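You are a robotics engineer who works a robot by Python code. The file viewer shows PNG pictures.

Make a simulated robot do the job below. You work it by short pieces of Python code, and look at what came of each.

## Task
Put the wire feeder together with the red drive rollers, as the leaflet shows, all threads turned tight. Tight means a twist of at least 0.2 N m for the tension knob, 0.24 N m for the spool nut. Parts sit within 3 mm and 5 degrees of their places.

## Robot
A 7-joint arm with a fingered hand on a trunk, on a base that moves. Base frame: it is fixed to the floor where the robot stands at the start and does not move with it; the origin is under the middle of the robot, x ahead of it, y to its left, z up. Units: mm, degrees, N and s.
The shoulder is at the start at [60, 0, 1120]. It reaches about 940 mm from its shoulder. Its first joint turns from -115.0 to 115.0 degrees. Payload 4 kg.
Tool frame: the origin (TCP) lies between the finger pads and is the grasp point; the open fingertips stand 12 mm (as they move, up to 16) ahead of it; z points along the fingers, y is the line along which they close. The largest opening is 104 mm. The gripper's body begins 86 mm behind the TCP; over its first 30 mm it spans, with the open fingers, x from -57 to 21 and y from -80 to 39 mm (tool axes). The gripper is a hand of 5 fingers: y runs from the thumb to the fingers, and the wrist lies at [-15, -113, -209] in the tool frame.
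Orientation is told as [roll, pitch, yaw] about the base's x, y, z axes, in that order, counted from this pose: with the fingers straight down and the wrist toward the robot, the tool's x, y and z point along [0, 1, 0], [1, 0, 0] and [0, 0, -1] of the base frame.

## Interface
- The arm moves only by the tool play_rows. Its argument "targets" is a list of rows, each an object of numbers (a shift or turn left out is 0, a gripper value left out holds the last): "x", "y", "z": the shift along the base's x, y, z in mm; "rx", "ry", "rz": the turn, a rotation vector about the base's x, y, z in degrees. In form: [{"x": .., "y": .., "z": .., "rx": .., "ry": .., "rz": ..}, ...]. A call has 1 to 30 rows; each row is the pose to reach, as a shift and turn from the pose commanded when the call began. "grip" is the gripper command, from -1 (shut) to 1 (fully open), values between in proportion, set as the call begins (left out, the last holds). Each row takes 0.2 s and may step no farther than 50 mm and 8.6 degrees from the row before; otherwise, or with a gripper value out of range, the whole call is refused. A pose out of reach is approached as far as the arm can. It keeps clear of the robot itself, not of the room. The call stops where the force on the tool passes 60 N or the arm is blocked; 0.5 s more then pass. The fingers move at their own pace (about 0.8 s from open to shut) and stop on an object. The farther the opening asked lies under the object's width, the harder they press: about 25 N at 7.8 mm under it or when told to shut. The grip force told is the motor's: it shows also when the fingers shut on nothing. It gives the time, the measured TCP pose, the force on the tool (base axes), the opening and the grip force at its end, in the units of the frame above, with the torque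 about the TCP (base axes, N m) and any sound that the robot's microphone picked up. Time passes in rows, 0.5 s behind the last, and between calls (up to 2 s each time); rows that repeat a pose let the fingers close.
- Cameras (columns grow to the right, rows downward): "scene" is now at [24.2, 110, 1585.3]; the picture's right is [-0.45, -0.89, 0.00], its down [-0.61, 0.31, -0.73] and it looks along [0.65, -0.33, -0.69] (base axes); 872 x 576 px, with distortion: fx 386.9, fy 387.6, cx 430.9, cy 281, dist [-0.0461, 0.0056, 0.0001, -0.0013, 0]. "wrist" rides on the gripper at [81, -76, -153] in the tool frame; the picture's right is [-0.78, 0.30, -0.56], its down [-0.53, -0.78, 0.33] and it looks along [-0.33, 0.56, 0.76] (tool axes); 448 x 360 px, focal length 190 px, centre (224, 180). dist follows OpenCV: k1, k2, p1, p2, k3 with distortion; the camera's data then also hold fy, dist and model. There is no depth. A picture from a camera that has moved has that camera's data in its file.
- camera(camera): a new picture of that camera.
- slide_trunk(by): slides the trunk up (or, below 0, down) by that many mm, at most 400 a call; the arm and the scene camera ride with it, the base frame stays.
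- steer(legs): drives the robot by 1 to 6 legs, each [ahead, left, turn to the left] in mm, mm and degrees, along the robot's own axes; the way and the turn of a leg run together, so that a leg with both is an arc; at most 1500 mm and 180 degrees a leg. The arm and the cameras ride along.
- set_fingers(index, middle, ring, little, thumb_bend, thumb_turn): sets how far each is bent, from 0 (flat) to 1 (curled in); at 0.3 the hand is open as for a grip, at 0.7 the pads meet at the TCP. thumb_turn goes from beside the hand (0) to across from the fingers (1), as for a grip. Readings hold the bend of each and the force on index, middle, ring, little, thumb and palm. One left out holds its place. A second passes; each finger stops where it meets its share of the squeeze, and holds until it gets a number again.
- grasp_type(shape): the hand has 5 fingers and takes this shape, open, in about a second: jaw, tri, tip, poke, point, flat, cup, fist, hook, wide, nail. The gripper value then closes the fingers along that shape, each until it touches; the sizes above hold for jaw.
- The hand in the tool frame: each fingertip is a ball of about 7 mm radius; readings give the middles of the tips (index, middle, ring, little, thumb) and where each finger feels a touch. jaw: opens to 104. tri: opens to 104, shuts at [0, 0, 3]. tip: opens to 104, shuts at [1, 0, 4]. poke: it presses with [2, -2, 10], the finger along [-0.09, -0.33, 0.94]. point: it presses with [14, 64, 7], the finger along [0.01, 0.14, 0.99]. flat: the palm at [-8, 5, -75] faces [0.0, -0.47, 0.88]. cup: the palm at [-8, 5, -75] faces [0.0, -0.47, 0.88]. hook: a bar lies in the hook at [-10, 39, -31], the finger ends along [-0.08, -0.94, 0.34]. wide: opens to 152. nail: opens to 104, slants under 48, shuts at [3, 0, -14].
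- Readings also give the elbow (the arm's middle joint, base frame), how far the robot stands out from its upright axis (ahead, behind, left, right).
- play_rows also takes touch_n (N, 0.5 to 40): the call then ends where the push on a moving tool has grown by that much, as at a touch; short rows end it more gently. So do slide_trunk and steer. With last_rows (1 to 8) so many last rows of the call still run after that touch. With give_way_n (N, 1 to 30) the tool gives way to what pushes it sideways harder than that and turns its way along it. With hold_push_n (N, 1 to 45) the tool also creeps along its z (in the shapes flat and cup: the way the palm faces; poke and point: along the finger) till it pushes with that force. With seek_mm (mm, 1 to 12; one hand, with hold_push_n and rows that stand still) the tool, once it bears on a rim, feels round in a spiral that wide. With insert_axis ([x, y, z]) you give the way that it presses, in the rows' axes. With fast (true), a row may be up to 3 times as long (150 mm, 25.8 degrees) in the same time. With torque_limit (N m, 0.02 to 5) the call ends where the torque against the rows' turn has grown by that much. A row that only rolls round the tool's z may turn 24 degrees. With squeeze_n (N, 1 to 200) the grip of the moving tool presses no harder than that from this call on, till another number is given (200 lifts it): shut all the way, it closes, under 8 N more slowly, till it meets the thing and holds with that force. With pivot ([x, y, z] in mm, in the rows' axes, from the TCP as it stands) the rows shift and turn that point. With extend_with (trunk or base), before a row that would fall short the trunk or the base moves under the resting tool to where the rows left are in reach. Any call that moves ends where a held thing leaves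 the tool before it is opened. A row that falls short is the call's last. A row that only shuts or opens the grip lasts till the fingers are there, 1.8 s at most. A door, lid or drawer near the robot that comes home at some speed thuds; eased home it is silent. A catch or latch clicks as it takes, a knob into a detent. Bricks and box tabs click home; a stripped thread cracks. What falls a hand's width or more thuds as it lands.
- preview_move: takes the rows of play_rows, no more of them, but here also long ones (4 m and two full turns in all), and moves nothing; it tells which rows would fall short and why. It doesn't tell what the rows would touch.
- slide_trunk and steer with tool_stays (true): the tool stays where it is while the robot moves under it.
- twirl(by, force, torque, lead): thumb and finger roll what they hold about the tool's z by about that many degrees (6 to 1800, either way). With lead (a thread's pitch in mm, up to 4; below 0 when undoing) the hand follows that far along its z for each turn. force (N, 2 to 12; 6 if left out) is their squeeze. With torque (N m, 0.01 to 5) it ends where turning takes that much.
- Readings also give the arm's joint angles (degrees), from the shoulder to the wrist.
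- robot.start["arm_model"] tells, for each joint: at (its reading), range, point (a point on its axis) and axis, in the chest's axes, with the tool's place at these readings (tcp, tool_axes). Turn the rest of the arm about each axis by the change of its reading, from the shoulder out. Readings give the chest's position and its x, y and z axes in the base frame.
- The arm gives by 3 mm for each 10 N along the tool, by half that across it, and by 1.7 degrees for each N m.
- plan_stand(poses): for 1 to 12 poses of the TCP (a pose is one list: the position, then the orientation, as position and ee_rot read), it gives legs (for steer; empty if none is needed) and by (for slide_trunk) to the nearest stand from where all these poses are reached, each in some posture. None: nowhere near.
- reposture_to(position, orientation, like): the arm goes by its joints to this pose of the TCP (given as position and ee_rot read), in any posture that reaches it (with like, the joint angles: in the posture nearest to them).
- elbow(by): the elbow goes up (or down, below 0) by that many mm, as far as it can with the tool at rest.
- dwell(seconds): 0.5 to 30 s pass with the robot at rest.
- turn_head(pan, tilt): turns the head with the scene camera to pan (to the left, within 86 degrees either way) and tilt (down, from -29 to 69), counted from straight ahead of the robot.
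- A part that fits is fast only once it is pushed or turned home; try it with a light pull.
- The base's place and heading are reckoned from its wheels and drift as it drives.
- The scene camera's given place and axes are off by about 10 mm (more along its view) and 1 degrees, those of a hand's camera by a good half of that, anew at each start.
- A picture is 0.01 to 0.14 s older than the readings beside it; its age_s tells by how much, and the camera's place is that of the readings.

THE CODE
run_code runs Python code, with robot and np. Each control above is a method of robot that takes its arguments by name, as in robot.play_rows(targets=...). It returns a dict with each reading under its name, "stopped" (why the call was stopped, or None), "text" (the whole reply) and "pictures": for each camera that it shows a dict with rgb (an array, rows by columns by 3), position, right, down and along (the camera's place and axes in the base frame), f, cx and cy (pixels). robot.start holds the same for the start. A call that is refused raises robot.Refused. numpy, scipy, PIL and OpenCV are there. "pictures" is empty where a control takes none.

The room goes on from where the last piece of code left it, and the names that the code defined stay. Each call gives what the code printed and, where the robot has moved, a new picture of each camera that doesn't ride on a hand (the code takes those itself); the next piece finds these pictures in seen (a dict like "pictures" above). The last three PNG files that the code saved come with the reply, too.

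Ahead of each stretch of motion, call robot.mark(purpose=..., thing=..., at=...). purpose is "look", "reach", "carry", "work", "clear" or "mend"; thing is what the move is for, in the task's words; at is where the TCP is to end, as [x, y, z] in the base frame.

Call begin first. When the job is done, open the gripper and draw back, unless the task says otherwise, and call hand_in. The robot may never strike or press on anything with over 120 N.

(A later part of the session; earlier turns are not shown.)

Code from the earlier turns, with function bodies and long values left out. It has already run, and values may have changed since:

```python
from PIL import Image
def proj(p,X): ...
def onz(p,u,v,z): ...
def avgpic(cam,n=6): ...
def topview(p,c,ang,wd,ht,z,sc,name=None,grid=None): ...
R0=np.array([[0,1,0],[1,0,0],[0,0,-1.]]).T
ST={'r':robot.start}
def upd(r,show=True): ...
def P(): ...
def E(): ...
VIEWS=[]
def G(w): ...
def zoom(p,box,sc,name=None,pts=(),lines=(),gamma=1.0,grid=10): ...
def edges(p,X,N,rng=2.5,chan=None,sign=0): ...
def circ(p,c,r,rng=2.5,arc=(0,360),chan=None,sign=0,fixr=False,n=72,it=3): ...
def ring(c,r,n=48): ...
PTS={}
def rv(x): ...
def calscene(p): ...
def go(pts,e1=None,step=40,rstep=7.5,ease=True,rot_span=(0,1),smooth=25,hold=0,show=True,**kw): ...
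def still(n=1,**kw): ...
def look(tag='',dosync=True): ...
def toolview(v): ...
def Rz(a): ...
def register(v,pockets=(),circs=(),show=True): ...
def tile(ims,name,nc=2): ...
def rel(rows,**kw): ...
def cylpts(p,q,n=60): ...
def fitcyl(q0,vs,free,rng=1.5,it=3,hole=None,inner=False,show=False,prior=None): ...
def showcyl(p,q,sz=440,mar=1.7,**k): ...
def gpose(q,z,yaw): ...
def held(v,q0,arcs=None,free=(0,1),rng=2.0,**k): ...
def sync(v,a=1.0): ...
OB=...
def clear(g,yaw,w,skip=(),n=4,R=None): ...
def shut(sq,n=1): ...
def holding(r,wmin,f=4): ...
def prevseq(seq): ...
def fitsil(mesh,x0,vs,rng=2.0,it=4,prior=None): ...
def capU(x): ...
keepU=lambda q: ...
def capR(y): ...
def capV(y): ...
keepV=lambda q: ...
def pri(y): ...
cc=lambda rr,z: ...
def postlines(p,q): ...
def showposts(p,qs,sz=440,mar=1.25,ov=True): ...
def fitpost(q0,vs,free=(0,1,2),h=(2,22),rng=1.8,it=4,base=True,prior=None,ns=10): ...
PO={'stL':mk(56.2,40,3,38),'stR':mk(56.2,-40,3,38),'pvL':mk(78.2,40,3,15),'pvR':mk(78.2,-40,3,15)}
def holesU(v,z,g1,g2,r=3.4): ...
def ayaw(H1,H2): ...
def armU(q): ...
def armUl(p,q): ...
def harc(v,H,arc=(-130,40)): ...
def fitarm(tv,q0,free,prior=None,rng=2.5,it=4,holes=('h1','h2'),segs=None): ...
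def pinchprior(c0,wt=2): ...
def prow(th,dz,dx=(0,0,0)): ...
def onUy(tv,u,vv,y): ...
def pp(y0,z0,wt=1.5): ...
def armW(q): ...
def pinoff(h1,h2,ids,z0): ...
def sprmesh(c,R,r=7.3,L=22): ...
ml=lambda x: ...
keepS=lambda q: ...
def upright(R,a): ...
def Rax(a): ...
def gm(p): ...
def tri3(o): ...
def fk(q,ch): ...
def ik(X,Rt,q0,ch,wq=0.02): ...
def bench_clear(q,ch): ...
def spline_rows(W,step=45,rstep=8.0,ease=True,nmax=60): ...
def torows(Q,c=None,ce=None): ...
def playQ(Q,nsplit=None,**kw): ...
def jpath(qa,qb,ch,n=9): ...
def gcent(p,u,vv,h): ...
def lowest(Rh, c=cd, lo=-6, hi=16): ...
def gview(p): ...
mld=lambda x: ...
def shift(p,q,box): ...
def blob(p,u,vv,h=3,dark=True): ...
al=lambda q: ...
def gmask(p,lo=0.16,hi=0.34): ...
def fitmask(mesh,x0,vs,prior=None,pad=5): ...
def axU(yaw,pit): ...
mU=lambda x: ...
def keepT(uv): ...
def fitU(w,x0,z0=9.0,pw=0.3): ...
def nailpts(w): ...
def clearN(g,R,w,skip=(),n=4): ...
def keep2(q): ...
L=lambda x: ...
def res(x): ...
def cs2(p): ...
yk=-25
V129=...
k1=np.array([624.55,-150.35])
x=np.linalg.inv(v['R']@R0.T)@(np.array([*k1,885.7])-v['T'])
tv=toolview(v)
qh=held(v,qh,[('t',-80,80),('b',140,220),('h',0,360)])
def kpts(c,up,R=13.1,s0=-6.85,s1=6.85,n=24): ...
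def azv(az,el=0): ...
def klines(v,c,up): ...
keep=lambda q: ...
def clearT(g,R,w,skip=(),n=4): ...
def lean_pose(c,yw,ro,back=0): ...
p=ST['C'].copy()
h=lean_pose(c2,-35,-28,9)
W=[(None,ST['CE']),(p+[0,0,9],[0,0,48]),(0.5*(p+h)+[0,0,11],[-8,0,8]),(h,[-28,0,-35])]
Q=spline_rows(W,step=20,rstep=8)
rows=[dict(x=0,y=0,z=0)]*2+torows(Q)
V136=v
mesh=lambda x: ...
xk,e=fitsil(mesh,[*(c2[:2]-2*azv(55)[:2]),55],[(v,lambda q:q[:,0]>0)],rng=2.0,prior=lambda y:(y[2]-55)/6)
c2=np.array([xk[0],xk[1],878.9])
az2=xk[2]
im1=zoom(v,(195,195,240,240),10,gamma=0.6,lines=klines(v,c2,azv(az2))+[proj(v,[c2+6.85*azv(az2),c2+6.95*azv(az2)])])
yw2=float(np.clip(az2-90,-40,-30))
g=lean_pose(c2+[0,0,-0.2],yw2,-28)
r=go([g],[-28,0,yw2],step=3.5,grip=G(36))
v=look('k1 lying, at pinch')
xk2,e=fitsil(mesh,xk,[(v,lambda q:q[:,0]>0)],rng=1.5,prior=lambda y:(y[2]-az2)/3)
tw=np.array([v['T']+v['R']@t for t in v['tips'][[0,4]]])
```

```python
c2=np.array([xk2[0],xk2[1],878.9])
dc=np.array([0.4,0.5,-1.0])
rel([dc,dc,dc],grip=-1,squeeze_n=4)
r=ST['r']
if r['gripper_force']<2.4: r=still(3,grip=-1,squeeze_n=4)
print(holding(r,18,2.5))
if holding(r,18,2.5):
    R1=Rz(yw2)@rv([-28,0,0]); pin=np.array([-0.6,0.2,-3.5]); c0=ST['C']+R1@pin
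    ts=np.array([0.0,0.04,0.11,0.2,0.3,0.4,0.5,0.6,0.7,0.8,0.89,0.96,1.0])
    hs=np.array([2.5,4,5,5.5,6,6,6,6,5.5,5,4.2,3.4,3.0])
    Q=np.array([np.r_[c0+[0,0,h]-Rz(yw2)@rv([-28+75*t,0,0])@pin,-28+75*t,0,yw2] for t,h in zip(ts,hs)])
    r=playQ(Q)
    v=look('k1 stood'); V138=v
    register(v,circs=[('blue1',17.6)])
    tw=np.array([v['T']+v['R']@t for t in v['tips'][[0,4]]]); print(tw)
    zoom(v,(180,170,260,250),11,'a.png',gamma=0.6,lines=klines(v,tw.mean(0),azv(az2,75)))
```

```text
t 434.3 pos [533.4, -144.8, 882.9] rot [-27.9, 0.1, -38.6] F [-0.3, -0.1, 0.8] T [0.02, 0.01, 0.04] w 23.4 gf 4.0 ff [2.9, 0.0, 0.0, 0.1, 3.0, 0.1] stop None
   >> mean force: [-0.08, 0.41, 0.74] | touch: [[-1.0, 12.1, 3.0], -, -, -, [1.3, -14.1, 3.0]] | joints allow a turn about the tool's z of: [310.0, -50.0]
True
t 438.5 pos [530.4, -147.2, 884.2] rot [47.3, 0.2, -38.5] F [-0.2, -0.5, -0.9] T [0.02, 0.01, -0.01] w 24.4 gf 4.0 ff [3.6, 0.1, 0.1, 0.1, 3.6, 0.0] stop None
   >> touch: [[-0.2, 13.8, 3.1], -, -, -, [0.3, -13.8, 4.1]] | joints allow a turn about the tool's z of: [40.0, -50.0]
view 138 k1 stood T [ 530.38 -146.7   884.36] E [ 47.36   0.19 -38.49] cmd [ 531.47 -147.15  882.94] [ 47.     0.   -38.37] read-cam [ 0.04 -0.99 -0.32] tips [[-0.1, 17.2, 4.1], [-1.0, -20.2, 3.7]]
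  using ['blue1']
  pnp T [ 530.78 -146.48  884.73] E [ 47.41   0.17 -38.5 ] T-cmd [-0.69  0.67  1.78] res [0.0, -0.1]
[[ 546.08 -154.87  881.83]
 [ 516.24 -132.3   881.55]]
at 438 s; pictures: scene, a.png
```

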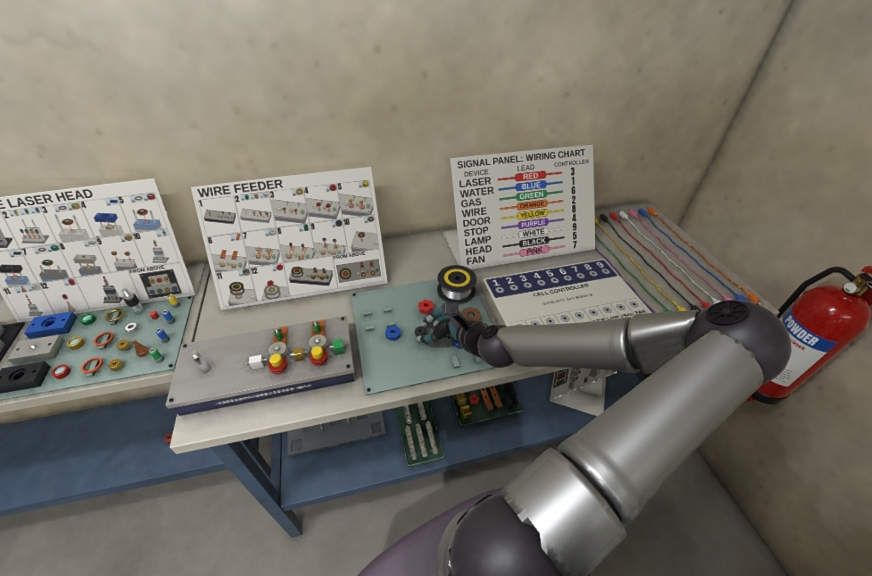

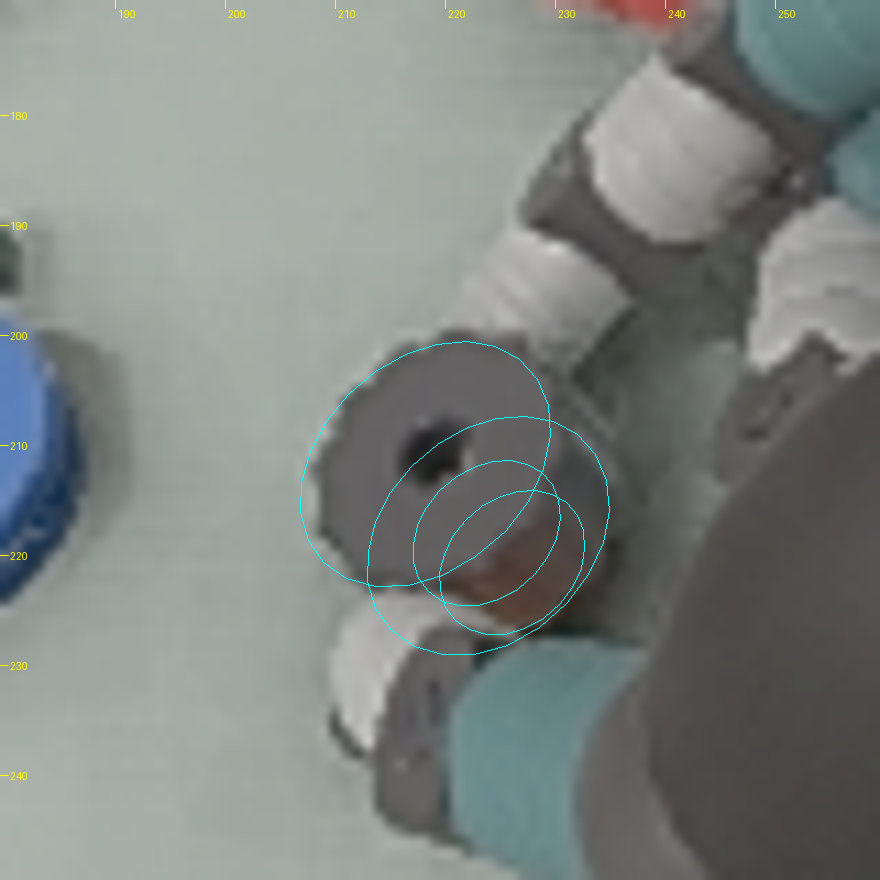

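```python
c3=tw.mean(0); p=ST['C'].copy()
robot.mark(purpose='mend',thing='first tension knob',at=[float(c3[0]),float(c3[1]),912.0])
W=[(None,ST['CE']),(p+[0,0,10],[44,0,-38]),([c3[0],c3[1]-1,904],[22,0,-33]),([c3[0]+1,c3[1]+2,912],[0,0,-28])]
Q=spline_rows(W,step=20,rstep=7.5)
rel([[0,0,-1.2],[0,0,-1.6]])
rows=[dict(x=0,y=0,z=0)]*2+torows(Q)
r=upd(robot.play_rows(targets=rows,grip=G(44)))
if r['stopped']: ST['C']=P(); ST['CE']=E()
else:
    ST['C']=Q[-1,:3].copy(); ST['CE']=Q[-1,3:].copy()
    r=upd(robot.grasp_type(shape='tri')); print(r['fingertips'])
v=look('k1 upright?'); V139=v
register(v,circs=[('blue1',17.6),('k2h',3.3)])
q,e=fitcyl([c3[0],c3[1],13.2,885.7,872,3.3],[(v,[('t',-80,80),('b',110,250),('h',0,360)])],(0,1),rng=3); print(q,e)
tile([showcyl(v,q,gamma=0.6),zoom(v,(150,130,300,280),2.9,gamma=0.7)],'a.png')
```

```text
t 439.2 pos [531.1, -148.4, 881.7] rot [47.3, 0.2, -38.4] F [-0.6, -0.4, 0.0] T [-0.02, 0.02, 0.01] w 24.4 gf 3.8 ff [3.6, 0.1, 0.0, 0.0, 3.6, 0.0] stop None
   >> touch: [[-0.2, 12.2, 3.1], -, -, -, [-0.3, -13.5, 4.4]] | joints allow a turn about the tool's z of: [40.0, -50.0]
t 443.7 pos [531.7, -140.7, 912.9] rot [0.3, 0.2, -28.2] F [-0.3, -0.3, -0.1] T [0.0, 0.04, 0.01] w 44.4 gf 0.1 ff [0.0, 0.0, 0.0, 0.1, 0.1, 0.0] stop None
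   >> joints allow a turn about the tool's z of: [190.0, -220.0]
t 444.6 pos [531.4, -142.1, 912.3] rot [0.3, 0.3, -28.2] F [-0.4, -0.5, -1.0] T [0.02, -0.02, 0.0] w 92.4 gf 0.1 ff [0.0, 0.0, 0.1, 0.1, 0.0, 0.0] stop None
[[7.8, 58.3, 2.9], [-9.9, 52.2, 4.8], [-24.9, -6.9, -56.1], [-36.1, -8.0, -61.0], [-0.1, -58.7, 0.7]]
view 139 k1 upright? T [ 531.42 -141.47  912.14] E [  0.36   0.24 -28.17] cmd [ 532.16 -141.58  912.  ] [ -0.   0. -28.] read-cam [-0.04 -1.26  0.32] tips [[7.8, 58.3, 2.9], [-0.1, -58.7, 0.7]]
  using ['mFR', 'mBL', 'pBR', 'blue1', 'k2h']
  pnp T [ 531.72 -141.39  911.7 ] E [  0.4    0.18 -28.14] T-cmd [-0.44  0.2  -0.3 ] res [-0.0, 0.0, 0.0, 0.0, -0.0, 0.0, 0.2, 0.1, -0.2, -0.3]
[ 529.6  -143.23   13.2   885.7   872.      3.3 ] 0.47
at 445 s; pictures: scene, a.png
```

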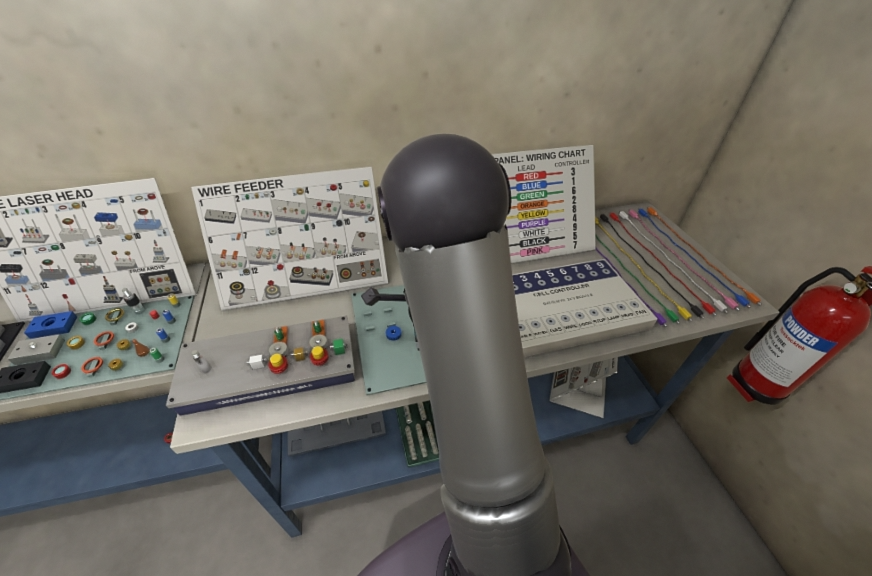

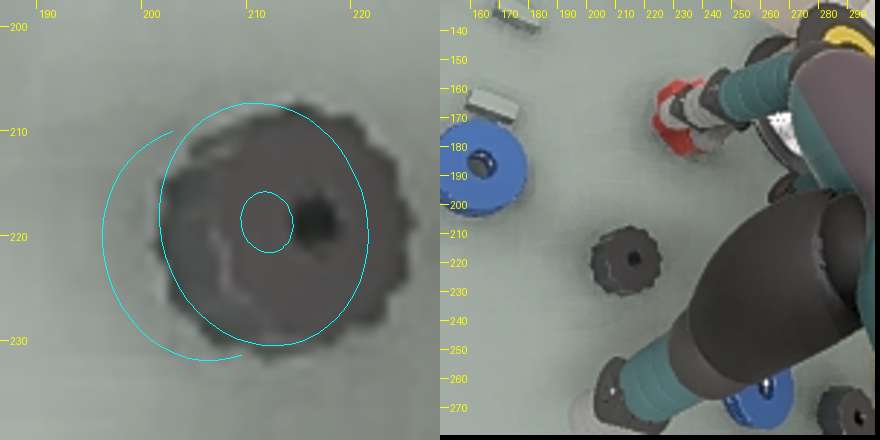

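```python
v=V139
X0=onz(v,[216.5,218.7],885.7); X0=np.ravel(X0)
q,e=fitcyl([X0[0],X0[1],13.2,885.7,872,3.3],[(v,[('t',-80,80),('b',110,250),('h',0,360)])],(0,1),rng=2); print(q,e)
im1=showcyl(v,q,gamma=0.6)
k1=q[:2].copy(); PTS['k1h']=np.array([*k1,885.7]); yk=-28
TOFF=np.array([-0.5,-1.8,0])
g=np.array([*k1,882.5])-Rz(yk)@TOFF; sync(v,0.6)
robot.mark(purpose='reach',thing='first tension knob',at=[float(a) for a in g])
r=go([g+[0,0,14],g],[0,0,yk],step=6,grip=G(40))
v=look('tri at k1'); V140=v; print(r['fingertips'])
register(v,circs=[('blue1',17.6),('k2h',3.3)])
x=np.linalg.inv(v['R']@R0.T)@(np.array([*k1,885.7])-v['T']); print('knob top in U',x)
qh=held(v,[x[0],x[1],13.2,x[2],x[2]-13.7,3.3],[('t',-80,80),('b',110,250),('h',0,360)])
tv=toolview(v); print(tv['tipsU'])
tile([im1,showcyl(tv,qh,gamma=0.6,mar=2.5)],'a.png')
```

```text
Traceback (most recent call last):
  File "code216", line 2, in <module>
    X0=onz(v,[216.5,218.7],885.7); X0=np.ravel(X0)
TypeError: onz() missing 1 required positional argument: 'z'
at 445 s; pictures: none, as the robot has not moved
```

```python
v=V139
X0=np.ravel(onz(v,216.5,218.7,885.7))
q,e=fitcyl([X0[0],X0[1],13.2,885.7,872,3.3],[(v,[('t',-80,80),('b',110,250),('h',0,360)])],(0,1),rng=2); print(q,e)
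assert e<0.3
im1=showcyl(v,q,gamma=0.6)
k1=q[:2].copy(); PTS['k1h']=np.array([*k1,885.7]); yk=-28
TOFF=np.array([-0.5,-1.6,0])
g=np.array([*k1,882.5])-Rz(yk)@TOFF; sync(v,0.6)
robot.mark(purpose='reach',thing='first tension knob',at=[float(a) for a in g])
r=go([g+[0,0,14],g],[0,0,yk],step=6,grip=G(40))
v=look('tri at k1'); V140=v; print(r['fingertips'])
register(v,circs=[('blue1',17.6),('k2h',3.3)])
x=np.linalg.inv(v['R']@R0.T)@(np.array([*k1,885.7])-v['T']); print('knob top in U',x)
qh=held(v,[x[0],x[1],13.2,x[2],x[2]-13.7,3.3],[('t',-80,80),('b',110,250),('h',0,360)])
tv=toolview(v); print(tv['tipsU'])
tile([im1,showcyl(tv,qh,gamma=0.6,mar=2.5)],'a.png')
```

```text
[ 529.42 -149.44   13.2   885.7   872.      3.3 ] 0.2
t 446.8 pos [531.5, -147.6, 883.2] rot [0.0, 0.0, -28.1] F [-0.4, 0.3, 0.2] T [0.0, 0.06, 0.01] w 38.2 gf 0.0 ff [0.0, 0.1, 0.0, 0.1, 0.0, 0.1] stop None
   >> joints allow a turn about the tool's z of: [10.0, -220.0]
view 140 tri at k1 T [ 530.69 -147.62  882.65] E [  0.01  -0.01 -28.08] cmd [ 530.61 -148.26  882.5 ] [  0.   0. -28.] read-cam [1.62 0.03 1.09] tips [[8.2, 26.0, 3.6], [0.9, -27.7, 3.0]]
[[8.2, 26.0, 3.6], [-8.9, 26.7, 4.5], [-24.9, -6.9, -56.1], [-36.1, -8.0, -61.0], [0.9, -27.7, 3.0]]
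  using ['pBR', 'blue1', 'k2h']
  pnp T [ 530.4  -148.23  882.55] E [ -0.    -0.05 -28.04] T-cmd [-0.21  0.04  0.05] res [-0.0, 0.0, 0.2, -0.0, 0.0, -0.1]
knob top in U [-0.29 -1.53  3.15]
  in hand [ -0.23  -1.33  13.2    3.15 -10.55   3.3 ] 0.3
[[ 26.    8.2  -3.6]
 [ 26.7  -8.9  -4.5]
 [ -6.9 -24.9  56.1]
 [ -8.  -36.1  61. ]
 [-27.7   0.9  -3. ]]
at 447 s; pictures: scene, a.png
```

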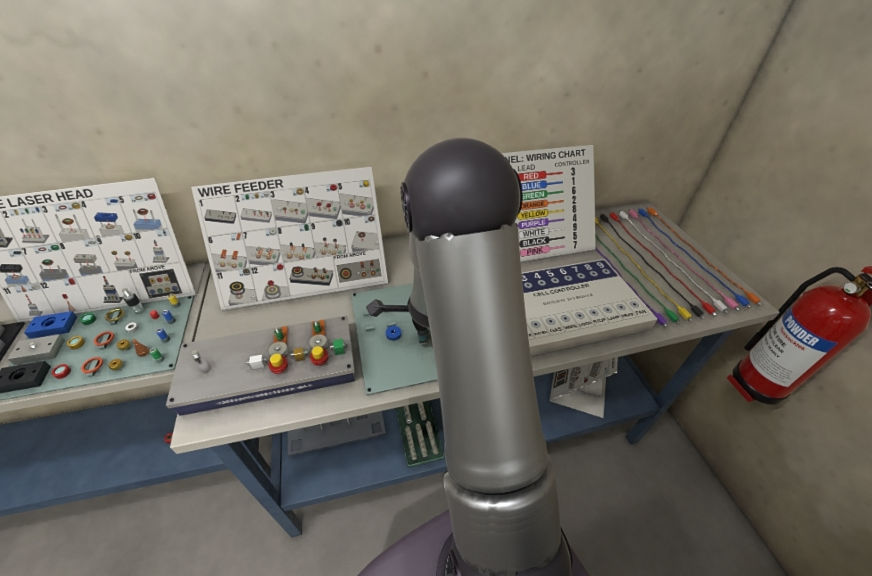

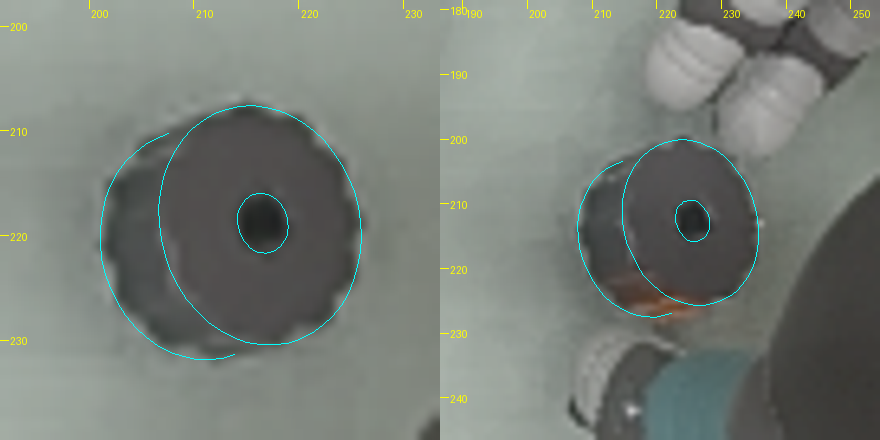

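```python
dc=Rz(yk)@np.array([0,-1.2,0])
r=rel([dc,dc,dc],grip=-1,squeeze_n=6)
if r['gripper_force']<3.6: r=still(3,grip=-1,squeeze_n=6)
v=look('k1 held tri'); V141=v
qh=held(v,[0,0,*qh[2:]],[('t',-80,80),('b',140,220),('h',0,360)])
tv=toolview(v); print(tv['tipsU'])
tile([showcyl(tv,qh,gamma=0.6,mar=2.5),zoom(v,(190,180,260,250),6.3,gamma=0.6)],'a.png')
```

```text
t 448.1 pos [529.3, -150.2, 883.5] rot [0.0, 0.0, -28.1] F [-0.2, 0.4, -0.5] T [0.0, -0.01, 0.0] w 21.4 gf 6.3 ff [0.8, 1.1, 0.0, 0.0, 1.8, 0.1] stop None
   >> mean force: [0.03, -0.01, 0.19] | touch: [[6.5, 10.8, 3.7], [-6.2, 10.3, 4.0], -, -, [1.0, -14.4, 2.6]] | joints allow a turn about the tool's z of: [10.0, -220.0]
view 141 k1 held tri T [ 529.1  -150.07  883.24] E [ -0.03  -0.03 -28.05] cmd [ 530.05 -149.32  882.5 ] [  0.   0. -28.] read-cam [ 0.39 -0.26  0.51] tips [[9.8, 17.3, 4.1], [0.1, -19.4, 3.8]]
  in hand [ -1.32   0.44  13.2    3.15 -10.55   3.3 ] 0.31
[[ 17.3   9.8  -4.1]
 [ 15.7  -9.3  -3.6]
 [ -7.3 -25.2  55.2]
 [ -7.7 -37.2  62.4]
 [-19.4   0.1  -3.8]]
at 448 s; pictures: scene, a.png
```

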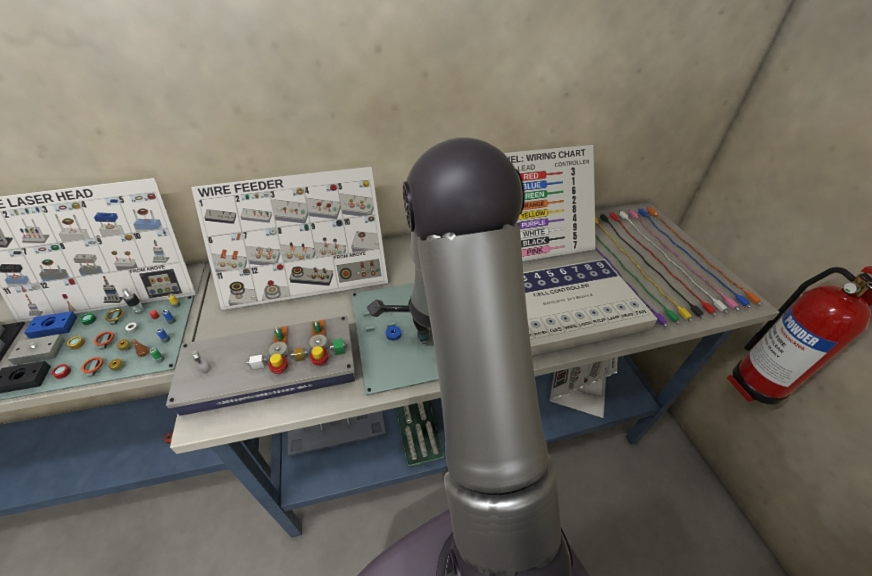

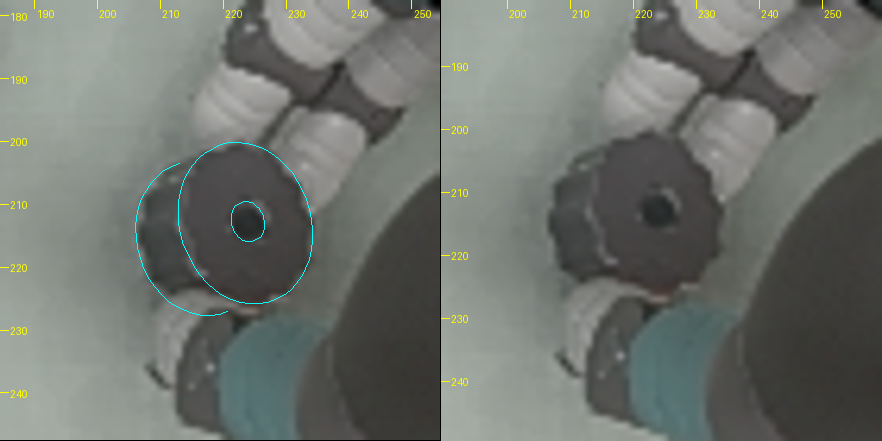

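```python
offk=np.array([-1.2,0.3,-17.0]); X=np.array([*PO['stL'][:2],PO['stL'][3]]); yw=25
tgt=X-Rz(yw)@offk; p=ST['C']
print(prevseq([(np.array([560,-60,985]),Rz(-10)),(tgt+[0,0,14],Rz(yw)),(tgt,Rz(yw-100))]))
robot.mark(purpose='carry',thing='first tension knob',at=[float(a) for a in tgt])
r=go([[p[0],p[1],925],[p[0]+25,p[1]+70,982],[tgt[0]-22,tgt[1]-65,1000],[tgt[0],tgt[1],tgt[2]+28],tgt+[0,0,14]],[0,0,yw],step=26,rot_span=(0.14,0.85))
print(r['joint angles'])
v=look('k1 over stL'); V142=v
register(v)
qh=held(v,qh,[('t',-80,80),('b',140,220),('h',0,360)])
zoom(v,(0,0,448,360),2.2,'a.png',grid=50)
if not r['stopped']: tile([showposts(v,[PO['stL']],mar=1.6),showcyl(toolview(v),qh,gamma=0.6,mar=2.5)],'b.png')
```

```text
every row is in reach
fingertips at the last pose, as now bent (base frame): [[647.0, 128.0, 962.0], [629.0, 126.0, 962.0], [608.0, 143.0, 1021.0], [596.0, 141.0, 1028.0], [629.0, 162.0, 963.0]]
t 450.8 pos [571.3, -32.1, 988.7] rot [-0.1, 0.1, -2.7] F [0.3, -0.6, -0.3] T [0.01, -0.04, -0.01] w 13.7 gf 6.4 ff [0.0, 0.0, 0.1, 0.1, 0.1, 0.0] stop stopped in row 12: the held thing left the tool; the commanded pose is now the measured one
   >> joints allow a turn about the tool's z of: [190.0, -190.0] | heard: thud | stopped in row 12: the held thing left the tool; the commanded pose is now the measured one
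[-4.2, 24.7, -12.2, 109.1, 34.7, 11.6, -34.6]
view 142 k1 over stL T [571.35 -32.07 988.08] E [-0.16  0.06 -2.79] cmd [571.3 -32.1 988.7] [-0.1  0.1 -2.7] read-cam [-0.09 -0.07  1.24] tips [[7.8, 11.2, 2.9], [0.8, -9.3, 0.8]]
  using ['mFL', 'mBL', 'pFR', 'pBR']
  pnp T [570.66 -32.43 987.56] E [-0.22  0.06 -2.89] T-cmd [-0.64 -0.33 -1.14] res [-0.1, -0.0, 0.1, 0.2, -0.0, 0.1, -0.0, 0.1]
  in hand [ -0.01  -1.41  13.2    3.15 -10.55   3.3 ] 0.42
at 451 s; pictures: scene, a.png
```

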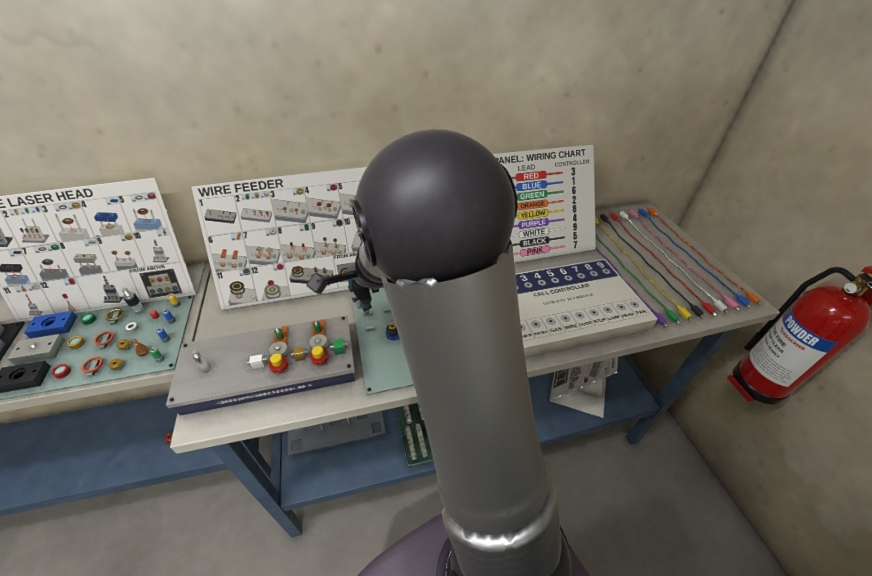

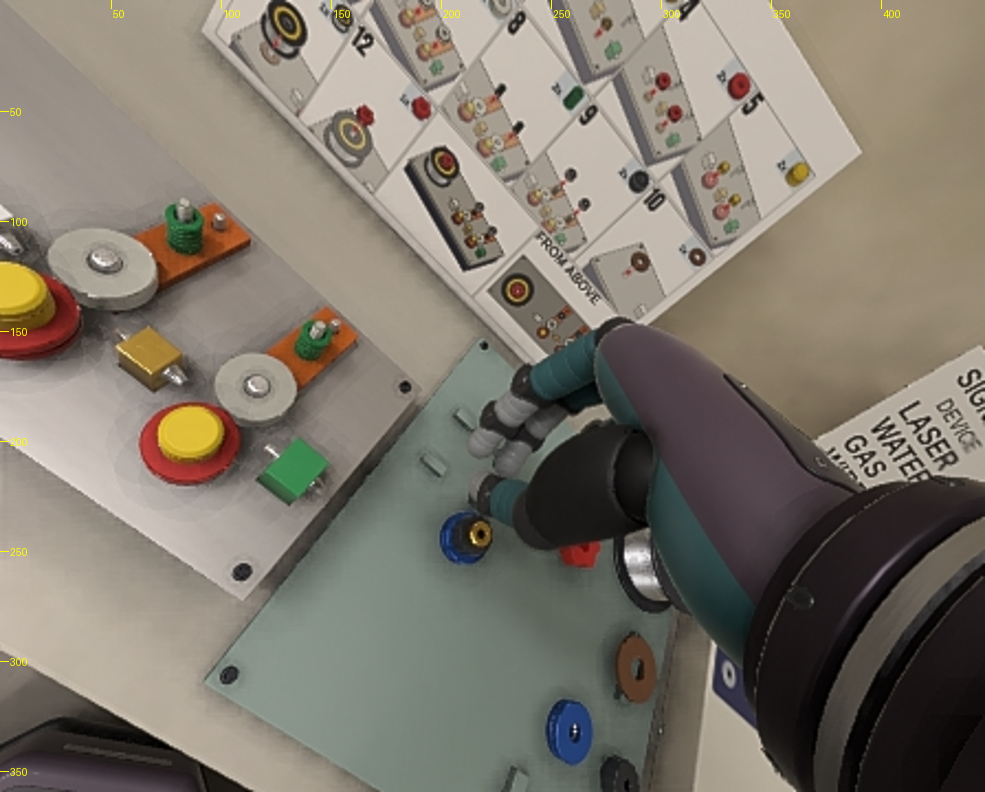

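```python
v=look('k1 on blue1'); V143=v; register(v,circs=[('k2h',3.3)])
zoom(v,(192,222,236,266),20,'a.png',gamma=0.7,lines=[proj(v,ring(PTS['blue1'],17.6)),proj(v,ring([*PTS['blue1'][:2],866],17.6))])
s=calscene(avgpic('scene')); uv=proj(s,[567,-90,880])[0]
zoom(s,(uv[0]-25,uv[1]-25,int(uv[0]-25)+50,int(uv[1]-25)+50),12,'b.png',lines=[proj(s,ring(PTS['blue1'],17.6))],gamma=0.7)
print([(i,w['tag'],w['width']) for i,w in enumerate(VIEWS) if 30<i<129])
```

```text
view 143 k1 on blue1 T [571.35 -32.07 988.08] E [-0.16  0.06 -2.79] cmd [571.3 -32.1 988.7] [-0.1  0.1 -2.7] read-cam [-0.09 -0.07  1.24] tips [[7.8, 11.2, 2.9], [0.8, -9.3, 0.8]]
  using ['mFL', 'mBL', 'pFR', 'pBR']
  pnp T [570.65 -32.46 987.57] E [-0.22  0.06 -2.89] T-cmd [-0.65 -0.36 -1.13] res [-0.0, -0.0, 0.2, 0.2, -0.1, 0.0, -0.0, 0.1]
[(31, 'red1 held', 29.6), (32, 'red1 over shaft', 29.5), (33, 'red1 on?', 29.4), (34, 'hover red2', 49.8), (35, 'red2 held', 31.3), (36, 'red2 over shaft', 30.8), (37, 'red2 on?', 29.6), (38, 'hover cap1', 46.2), (39, 'cap1 held', 20.5), (40, 'cap1 over shaft', 13.5), (41, 'cap1 on?', 13.5), (42, 'cap1 pressed', 14.0), (43, 'cap1 pulled', 13.9), (44, 'cap1 pulled', 13.9), (45, 'over cap1', 29.7), (46, 'touch cap', 0.1), (47, 'cap1 top pressed', 0.1), (48, 'relieved', 0.1), (49, 'over green', 0.0), (50, 'green top pressed', 0.0), (51, 'hover cap2', 32.5), (52, 'cap2 held', 14.2), (53, 'cap2 over shaft', 1.1), (54, 'after drop', 1.1), (55, 'hover cap2 again', 27.8), (56, 'tilted at cap', 27.8), (57, 'cap pinched tilted', 16.1), (58, 'cap on side, above mat', 16.1), (59, 'cap set on side', 16.1), (60, 'cap released on side', 29.8), (61, 'swung over', 34.5), (62, 'cap pinched 2', 15.6), (63, 'cap2 over shaft, leaning', 15.3), (64, 'cap2 on?', 16.8), (65, 'over cap2', 0.0), (66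, 'relieved', 0.0), (67, 'cap2 check', 19.4), (68, 'hover arm1', 43.3), (69, 'arm1 held', 22.3), (70, 'arm1 over stud', 21.4), (71, 'arm1 down', 21.6), (72, 'arm1 levelled', 21.4), (73, 'arm1 on both', 21.4), (74, 'hover arm2 nail open', 103.5), (75, 'arm2 nail 36', 39.0), (76, 'nails on mat', 34.8), (77, 'nails pressed', 34.8), (78, 'arm2 nailed', 21.1), (79, 'arm2 lifted', 20.9), (80, 'arm2 over stud', 20.9), (81, 'arm2 down', 20.9), (82, 'hover grey1', 90.7), (83, 'grey1 held', 32.3), (84, 'grey1 over pin', 29.0), (85, 'grey1 down', 29.0), (86, 'hover grey2', 46.8), (87, 'grey2 held', 28.3), (88, 'grey2 over pin', 28.3), (89, 'grey2 down', 28.3), (90, 'hover spr1', 39.1), (91, 'at spr1', 25.5), (92, 'spr1 held', 7.6), (93, 'spr1 over stud', 7.8), (94, 'spr1 down', 7.7), (95, 'hover spr2', 25.6), (96, 'spr2 held', 0.0), (97, 'spr2 lying', 0.0), (98, 'tilted over spr2', 24.8), (99, 'at lying spr2', 25.2), (100, 'lying spr2 held', 8.8), (101, 'lying spr2 lifted', 8.7), (102, 'spr2 over stud', 0.0), (103, 'search', 29.3), (104, 'search 2', 29.3), (105, 'above deck', 29.3), (106, 'deck near', 29.3), (107, 'over spring on deck', 29.3), (108, 'at spring on deck', 29.3), (109, 'deck spring pinched', 16.7), (110, 'deck spring lifted', 2.0), (111, 'deck spring lifted 2', 0.0), (112, 'deck retry', 26.6), (113, 'deck retry low', 26.6), (114, 'deck nail', 34.7), (115, 'deck nail low', 31.1), (116, 'deck nail shut', 16.5), (117, 'deck spring lifted', 16.2), (118, 'deck spring lifted 2', 16.2), (119, 'mid way', 17.1), (120, 'spring over mat', 16.7), (121, 'spring laid', 33.0), (122, 'over lying spring', 26.0), (123, 'at lying spring', 26.0), (124, 'cradled', 9.3), (125, 'cradled lifted', 8.6), (126, 'spr2 over stud', 8.3), (127, 'spr2 on tip', 8.3), (128, 'spr2 released', 23.3)]
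at 451 s; pictures: a.png, b.png
```

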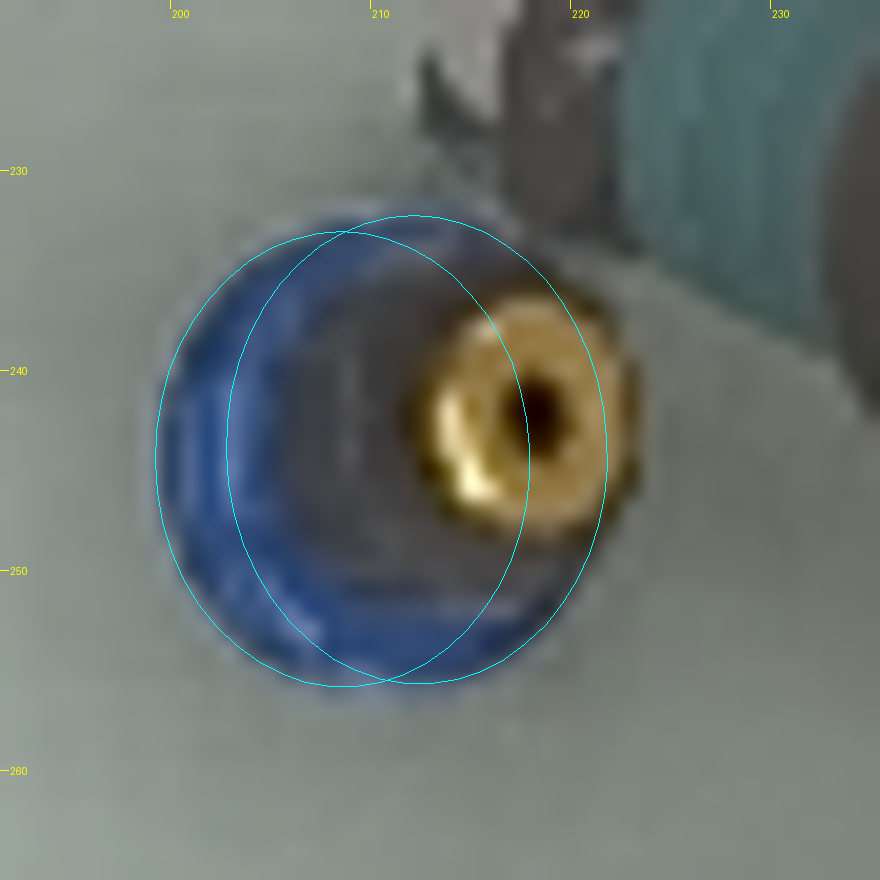

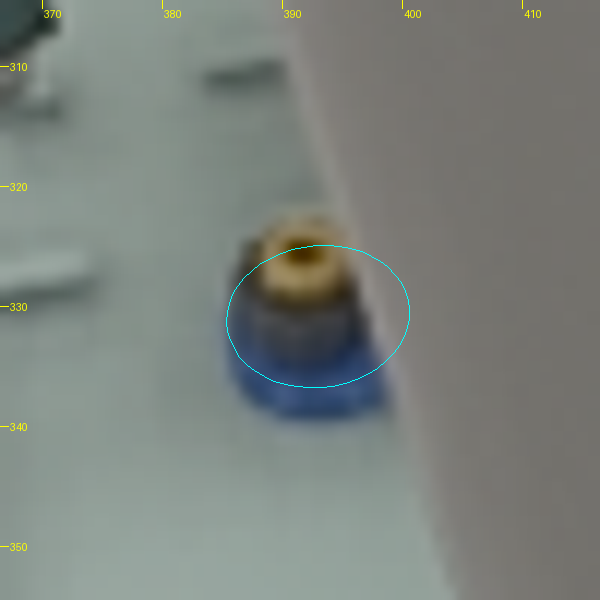

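```python
v=V143
Xh=np.ravel(onz(v,218.3,242.3,897.4)); f=circ(v,Xh,8.0,rng=2); print(Xh,f and (f['c'],f['r'],f['n']))
k1u=f['c'][:2].copy(); OB['k1']=[(k1u[0],k1u[1],13.3,897.4)]
k2=PTS['k2h'][:2].copy()
for yw in (-50,-35,-20,-5): print(yw,clear(gpose(k2,881.5,yw),yw,40,skip=('k2',)))
yk=-25; g=gpose(k2,881.5,yk)
robot.mark(purpose='reach',thing='second tension knob',at=[float(a) for a in g])
upd(robot.grasp_type(shape='tip'))
r=go([[520,-160,975],[g[0]+3,g[1]+8,930],[g[0],g[1],903]],[0,0,yk],step=36,rot_span=(0,0.8),grip=G(40))
v=look('above k2'); V144=v
register(v,circs=[('k2h',3.3)])
q,e=fitcyl([*k2,13.2,885.7,872,3.3],[(v,[('t',-80,80),('b',110,250),('h',0,360)])],(0,1),rng=2); print(q,e)
tile([showcyl(v,q,gamma=0.6),zoom(v,(100,100,320,320),2,gamma=0.7,grid=50)],'a.png')
```

```text
[567.12 -88.77 897.4 ] (array([567.21, -88.52, 897.4 ]), np.float64(8.217586211994707), 66)
-50 [(5.9, 'ribsp2', 'thumb'), (14.9, 'ctrl', 'ring'), (22.2, 'blue2', 'thumb'), (23.3, 'washer', 'index')]
-35 [(9.5, 'ribsp2', 'thumb'), (16.7, 'washer', 'index'), (17.9, 'ctrl', 'ring'), (29.3, 'blue2', 'thumb')]
-20 [(12.9, 'washer', 'index'), (15.8, 'ribsp2', 'thumb'), (18.4, 'ctrl', 'little'), (34.6, 'blue2', 'index')]
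-5 [(12.5, 'washer', 'index'), (18.8, 'ctrl', 'little'), (22.9, 'ribsp2', 'thumb'), (27.8, 'blue2', 'index')]
t 452.1 pos [571.2, -32.3, 986.9] rot [-0.3, 0.1, -2.9] F [0.0, 0.1, 0.2] T [0.0, -0.03, 0.01] w 93.7 gf 0.1 ff [0.1, 0.1, 0.0, 0.0, 0.0, 0.1] stop None
t 455.3 pos [454.6, -267.4, 903.5] rot [0.2, 0.2, -25.3] F [-0.3, -0.2, -0.5] T [0.02, 0.01, 0.02] w 40.7 gf 0.1 ff [0.1, 0.0, 0.0, 0.0, 0.1, 0.1] stop None
   >> joints allow a turn about the tool's z of: [350.0, -200.0]
view 144 above k2 T [ 454.26 -267.5   903.15] E [  0.2    0.1  -25.28] cmd [ 453.13 -266.84  903.  ] [  0.   0. -25.] read-cam [0.68 0.21 0.71] tips [[0.7, 26.9, 3.3], [0.4, -28.0, 3.5]]
  using ['mFR', 'k2h']
  pnp T [ 453.94 -268.05  903.2 ] E [  0.18   0.02 -25.28] T-cmd [ 0.81 -1.21  0.2 ] res [-0.0, 0.0, 0.2, 0.1]
[ 453.33 -266.44   13.2   885.7   872.      3.3 ] 0.11
at 455 s; pictures: scene, a.png
```

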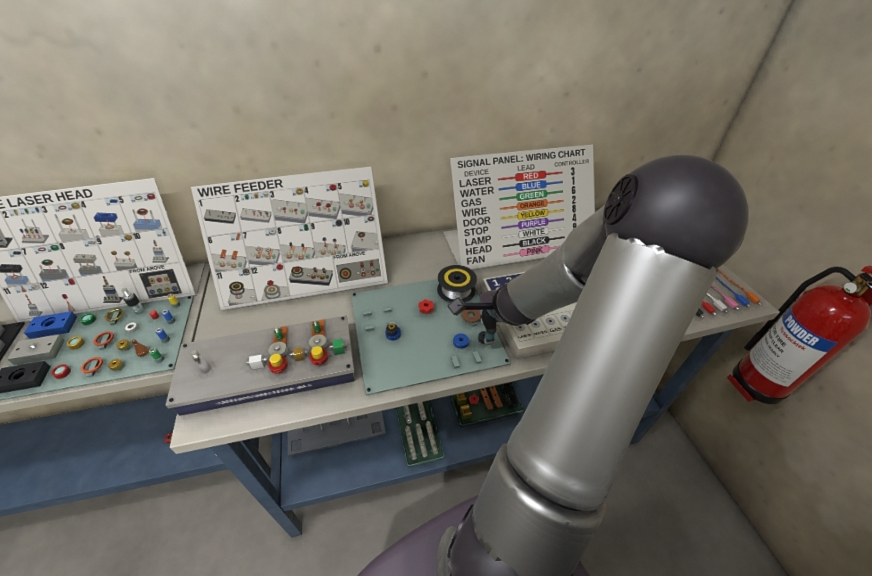

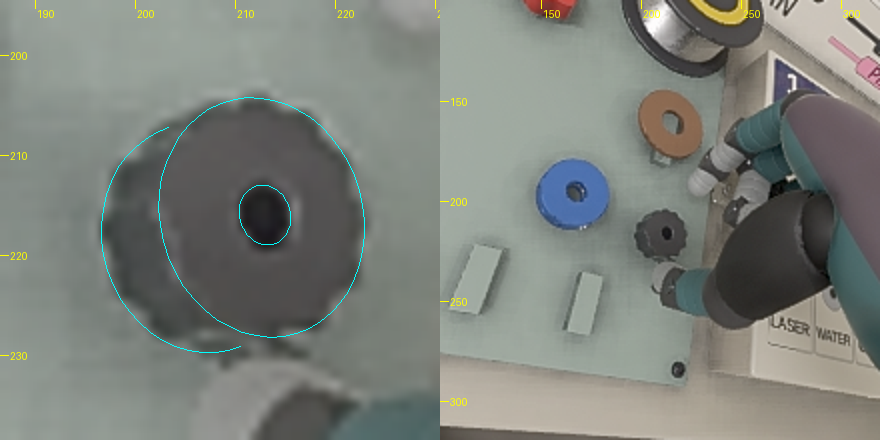

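```python
def ribphase(v,q,show=True,arcs=((-85,85,3),(100,260,4))):
    a0=cylpts(v,q); A=[];D=[];Kk=[]
    for j,(s,e,zi) in enumerate(arcs):
        a=a0+np.radians(np.arange(s,e,1.5)); N=np.stack([np.cos(a),np.sin(a),0*a],1)
        d,m,uv=edges(v,np.array([q[0],q[1],q[zi]])+q[2]*N,N,2.0,None,0); ok=m>0.3*np.median(m)
        A+=list(a[ok]); D+=list(d[ok]); Kk+=[j]*int(ok.sum())
    A=np.array(A);D=np.array(D);Kk=np.array(Kk); out=[]
    for n in (8,9,10,11,12,13,14,15,16,18):
        M=np.c_[np.cos(n*A),np.sin(n*A),np.ones_like(A),np.cos(A),np.sin(A)]; c=np.linalg.lstsq(M,D,rcond=None)[0]
        out.append((n,round(float(np.hypot(c[0],c[1])),2),round(float(np.degrees(np.arctan2(c[1],c[0]))/n%(360/n)),1),round(float(q[2]+c[2]),2)))
    if show: print(out)
    return A,D,out
A,D,o=ribphase(V144,q)
ribphase(V129,[624.55,-150.45,13.2,885.7,872]); ribphase(V139,[529.42,-149.44,13.2,885.7,872])
Image.fromarray(topview(V144,q[:2],0,44,44,885.7,20)).point(lambda a:int(255*(a/255)**0.6)).save('a.png')
```

```text
[(8, 0.09, 15.7, 12.99), (9, 0.06, 35.2, 12.99), (10, 0.09, 16.6, 12.99), (11, 0.04, 12.2, 12.99), (12, 0.54, 0.4, 12.97), (13, 0.06, 23.5, 12.99), (14, 0.04, 7.3, 12.99), (15, 0.06, 17.1, 12.99), (16, 0.03, 7.2, 12.99), (18, 0.08, 9.5, 12.99)]
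[(8, 0.09, 11.4, 12.99), (9, 0.12, 39.1, 12.98), (10, 0.1, 15.4, 12.99), (11, 0.05, 31.7, 12.99), (12, 0.54, 0.8, 12.97), (13, 0.06, 20.2, 12.98), (14, 0.07, 6.5, 12.98), (15, 0.03, 5.3, 12.98), (16, 0.02, 15.1, 12.98), (18, 0.05, 18.5, 12.99)]
[(8, 0.05, 19.4, 12.91), (9, 0.05, 21.8, 12.91), (10, 0.02, 23.2, 12.91), (11, 0.05, 15.4, 12.91), (12, 0.52, 0.9, 12.89), (13, 0.08, 24.8, 12.91), (14, 0.02, 13.8, 12.91), (15, 0.03, 9.6, 12.91), (16, 0.01, 22.0, 12.91), (18, 0.07, 15.1, 12.91)]
at 455 s; pictures: a.png
```

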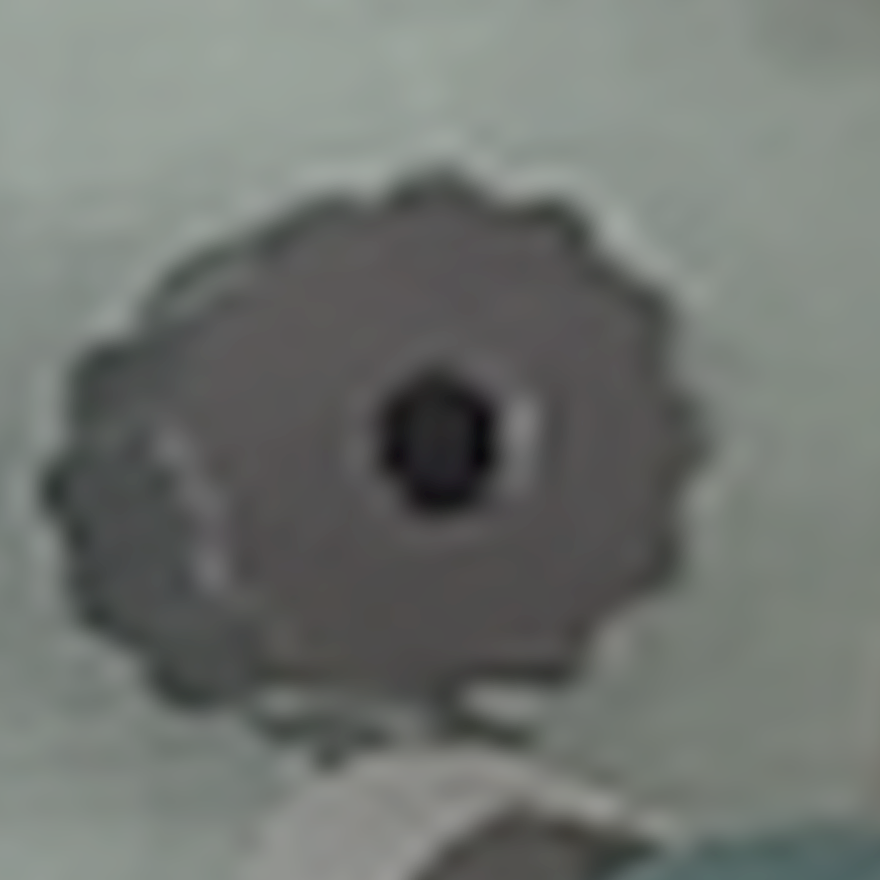

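```python
k2=q[:2].copy(); yk=-14.6; sync(v,0.6); g=gpose(k2,881.8,yk)
robot.mark(purpose='reach',thing='second tension knob',at=[float(a) for a in g])
r=go([g+[0,0,9],g],[0,0,yk],step=5,rot_span=(0,0.7),grip=G(35))
v=look('at k2'); V145=v
register(v,circs=[('k2h',3.3)])
x=np.linalg.inv(v['R']@R0.T)@(np.array([*k2,885.7])-v['T']); print('knob top in U',x)
qh=held(v,[x[0],x[1],13.0,x[2],x[2]-13.7,3.3],[('t',-80,80),('b',110,250),('h',0,360)])
tv=toolview(v); print(tv['tipsU'][[0,4]]); ribphase(tv,qh)
tile([showcyl(tv,qh,gamma=0.6,mar=2.5),zoom(v,(170,160,270,260),4.4,gamma=0.6)],'a.png')
```

```text
t 457.5 pos [452.9, -268.6, 882.2] rot [0.1, -0.2, -14.7] F [0.3, 0.1, -0.2] T [0.02, 0.01, 0.0] w 32.4 gf 0.2 ff [0.0, 0.1, 0.0, 0.0, 0.0, 0.1] stop None
   >> joints allow a turn about the tool's z of: [360.0, -190.0]
view 145 at k2 T [ 452.88 -268.24  881.71] E [  0.09  -0.26 -14.72] cmd [ 453.28 -266.63  881.8 ] [  0.    0.  -14.6] read-cam [ 0.04 -0.71  0.98] tips [[-0.2, 24.7, 4.5], [-0.6, -24.6, 3.0]]
  using ['mFR', 'k2h']
  pnp T [ 452.22 -267.93  881.39] E [  0.09  -0.29 -14.76] T-cmd [-1.06 -1.29 -0.41] res [-0.2, 0.2, 0.2, -0.0]
knob top in U [0.72 1.73 4.31]
  in hand [ 0.58  1.55 13.    4.31 -9.39  3.3 ] 0.12
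[[ 24.7  -0.2  -4.5]
 [-24.6  -0.6  -3. ]]
[(8, 0.11, 24.8, 12.95), (9, 0.13, 15.5, 12.97), (10, 0.2, 27.0, 12.95), (11, 0.09, 8.8, 12.96), (12, 0.41, 14.8, 12.98), (13, 0.07, 13.0, 12.96), (14, 0.03, 16.9, 12.96), (15, 0.05, 19.1, 12.96), (16, 0.12, 11.5, 12.96), (18, 0.01, 18.8, 12.96)]
at 458 s; pictures: scene, a.png
```

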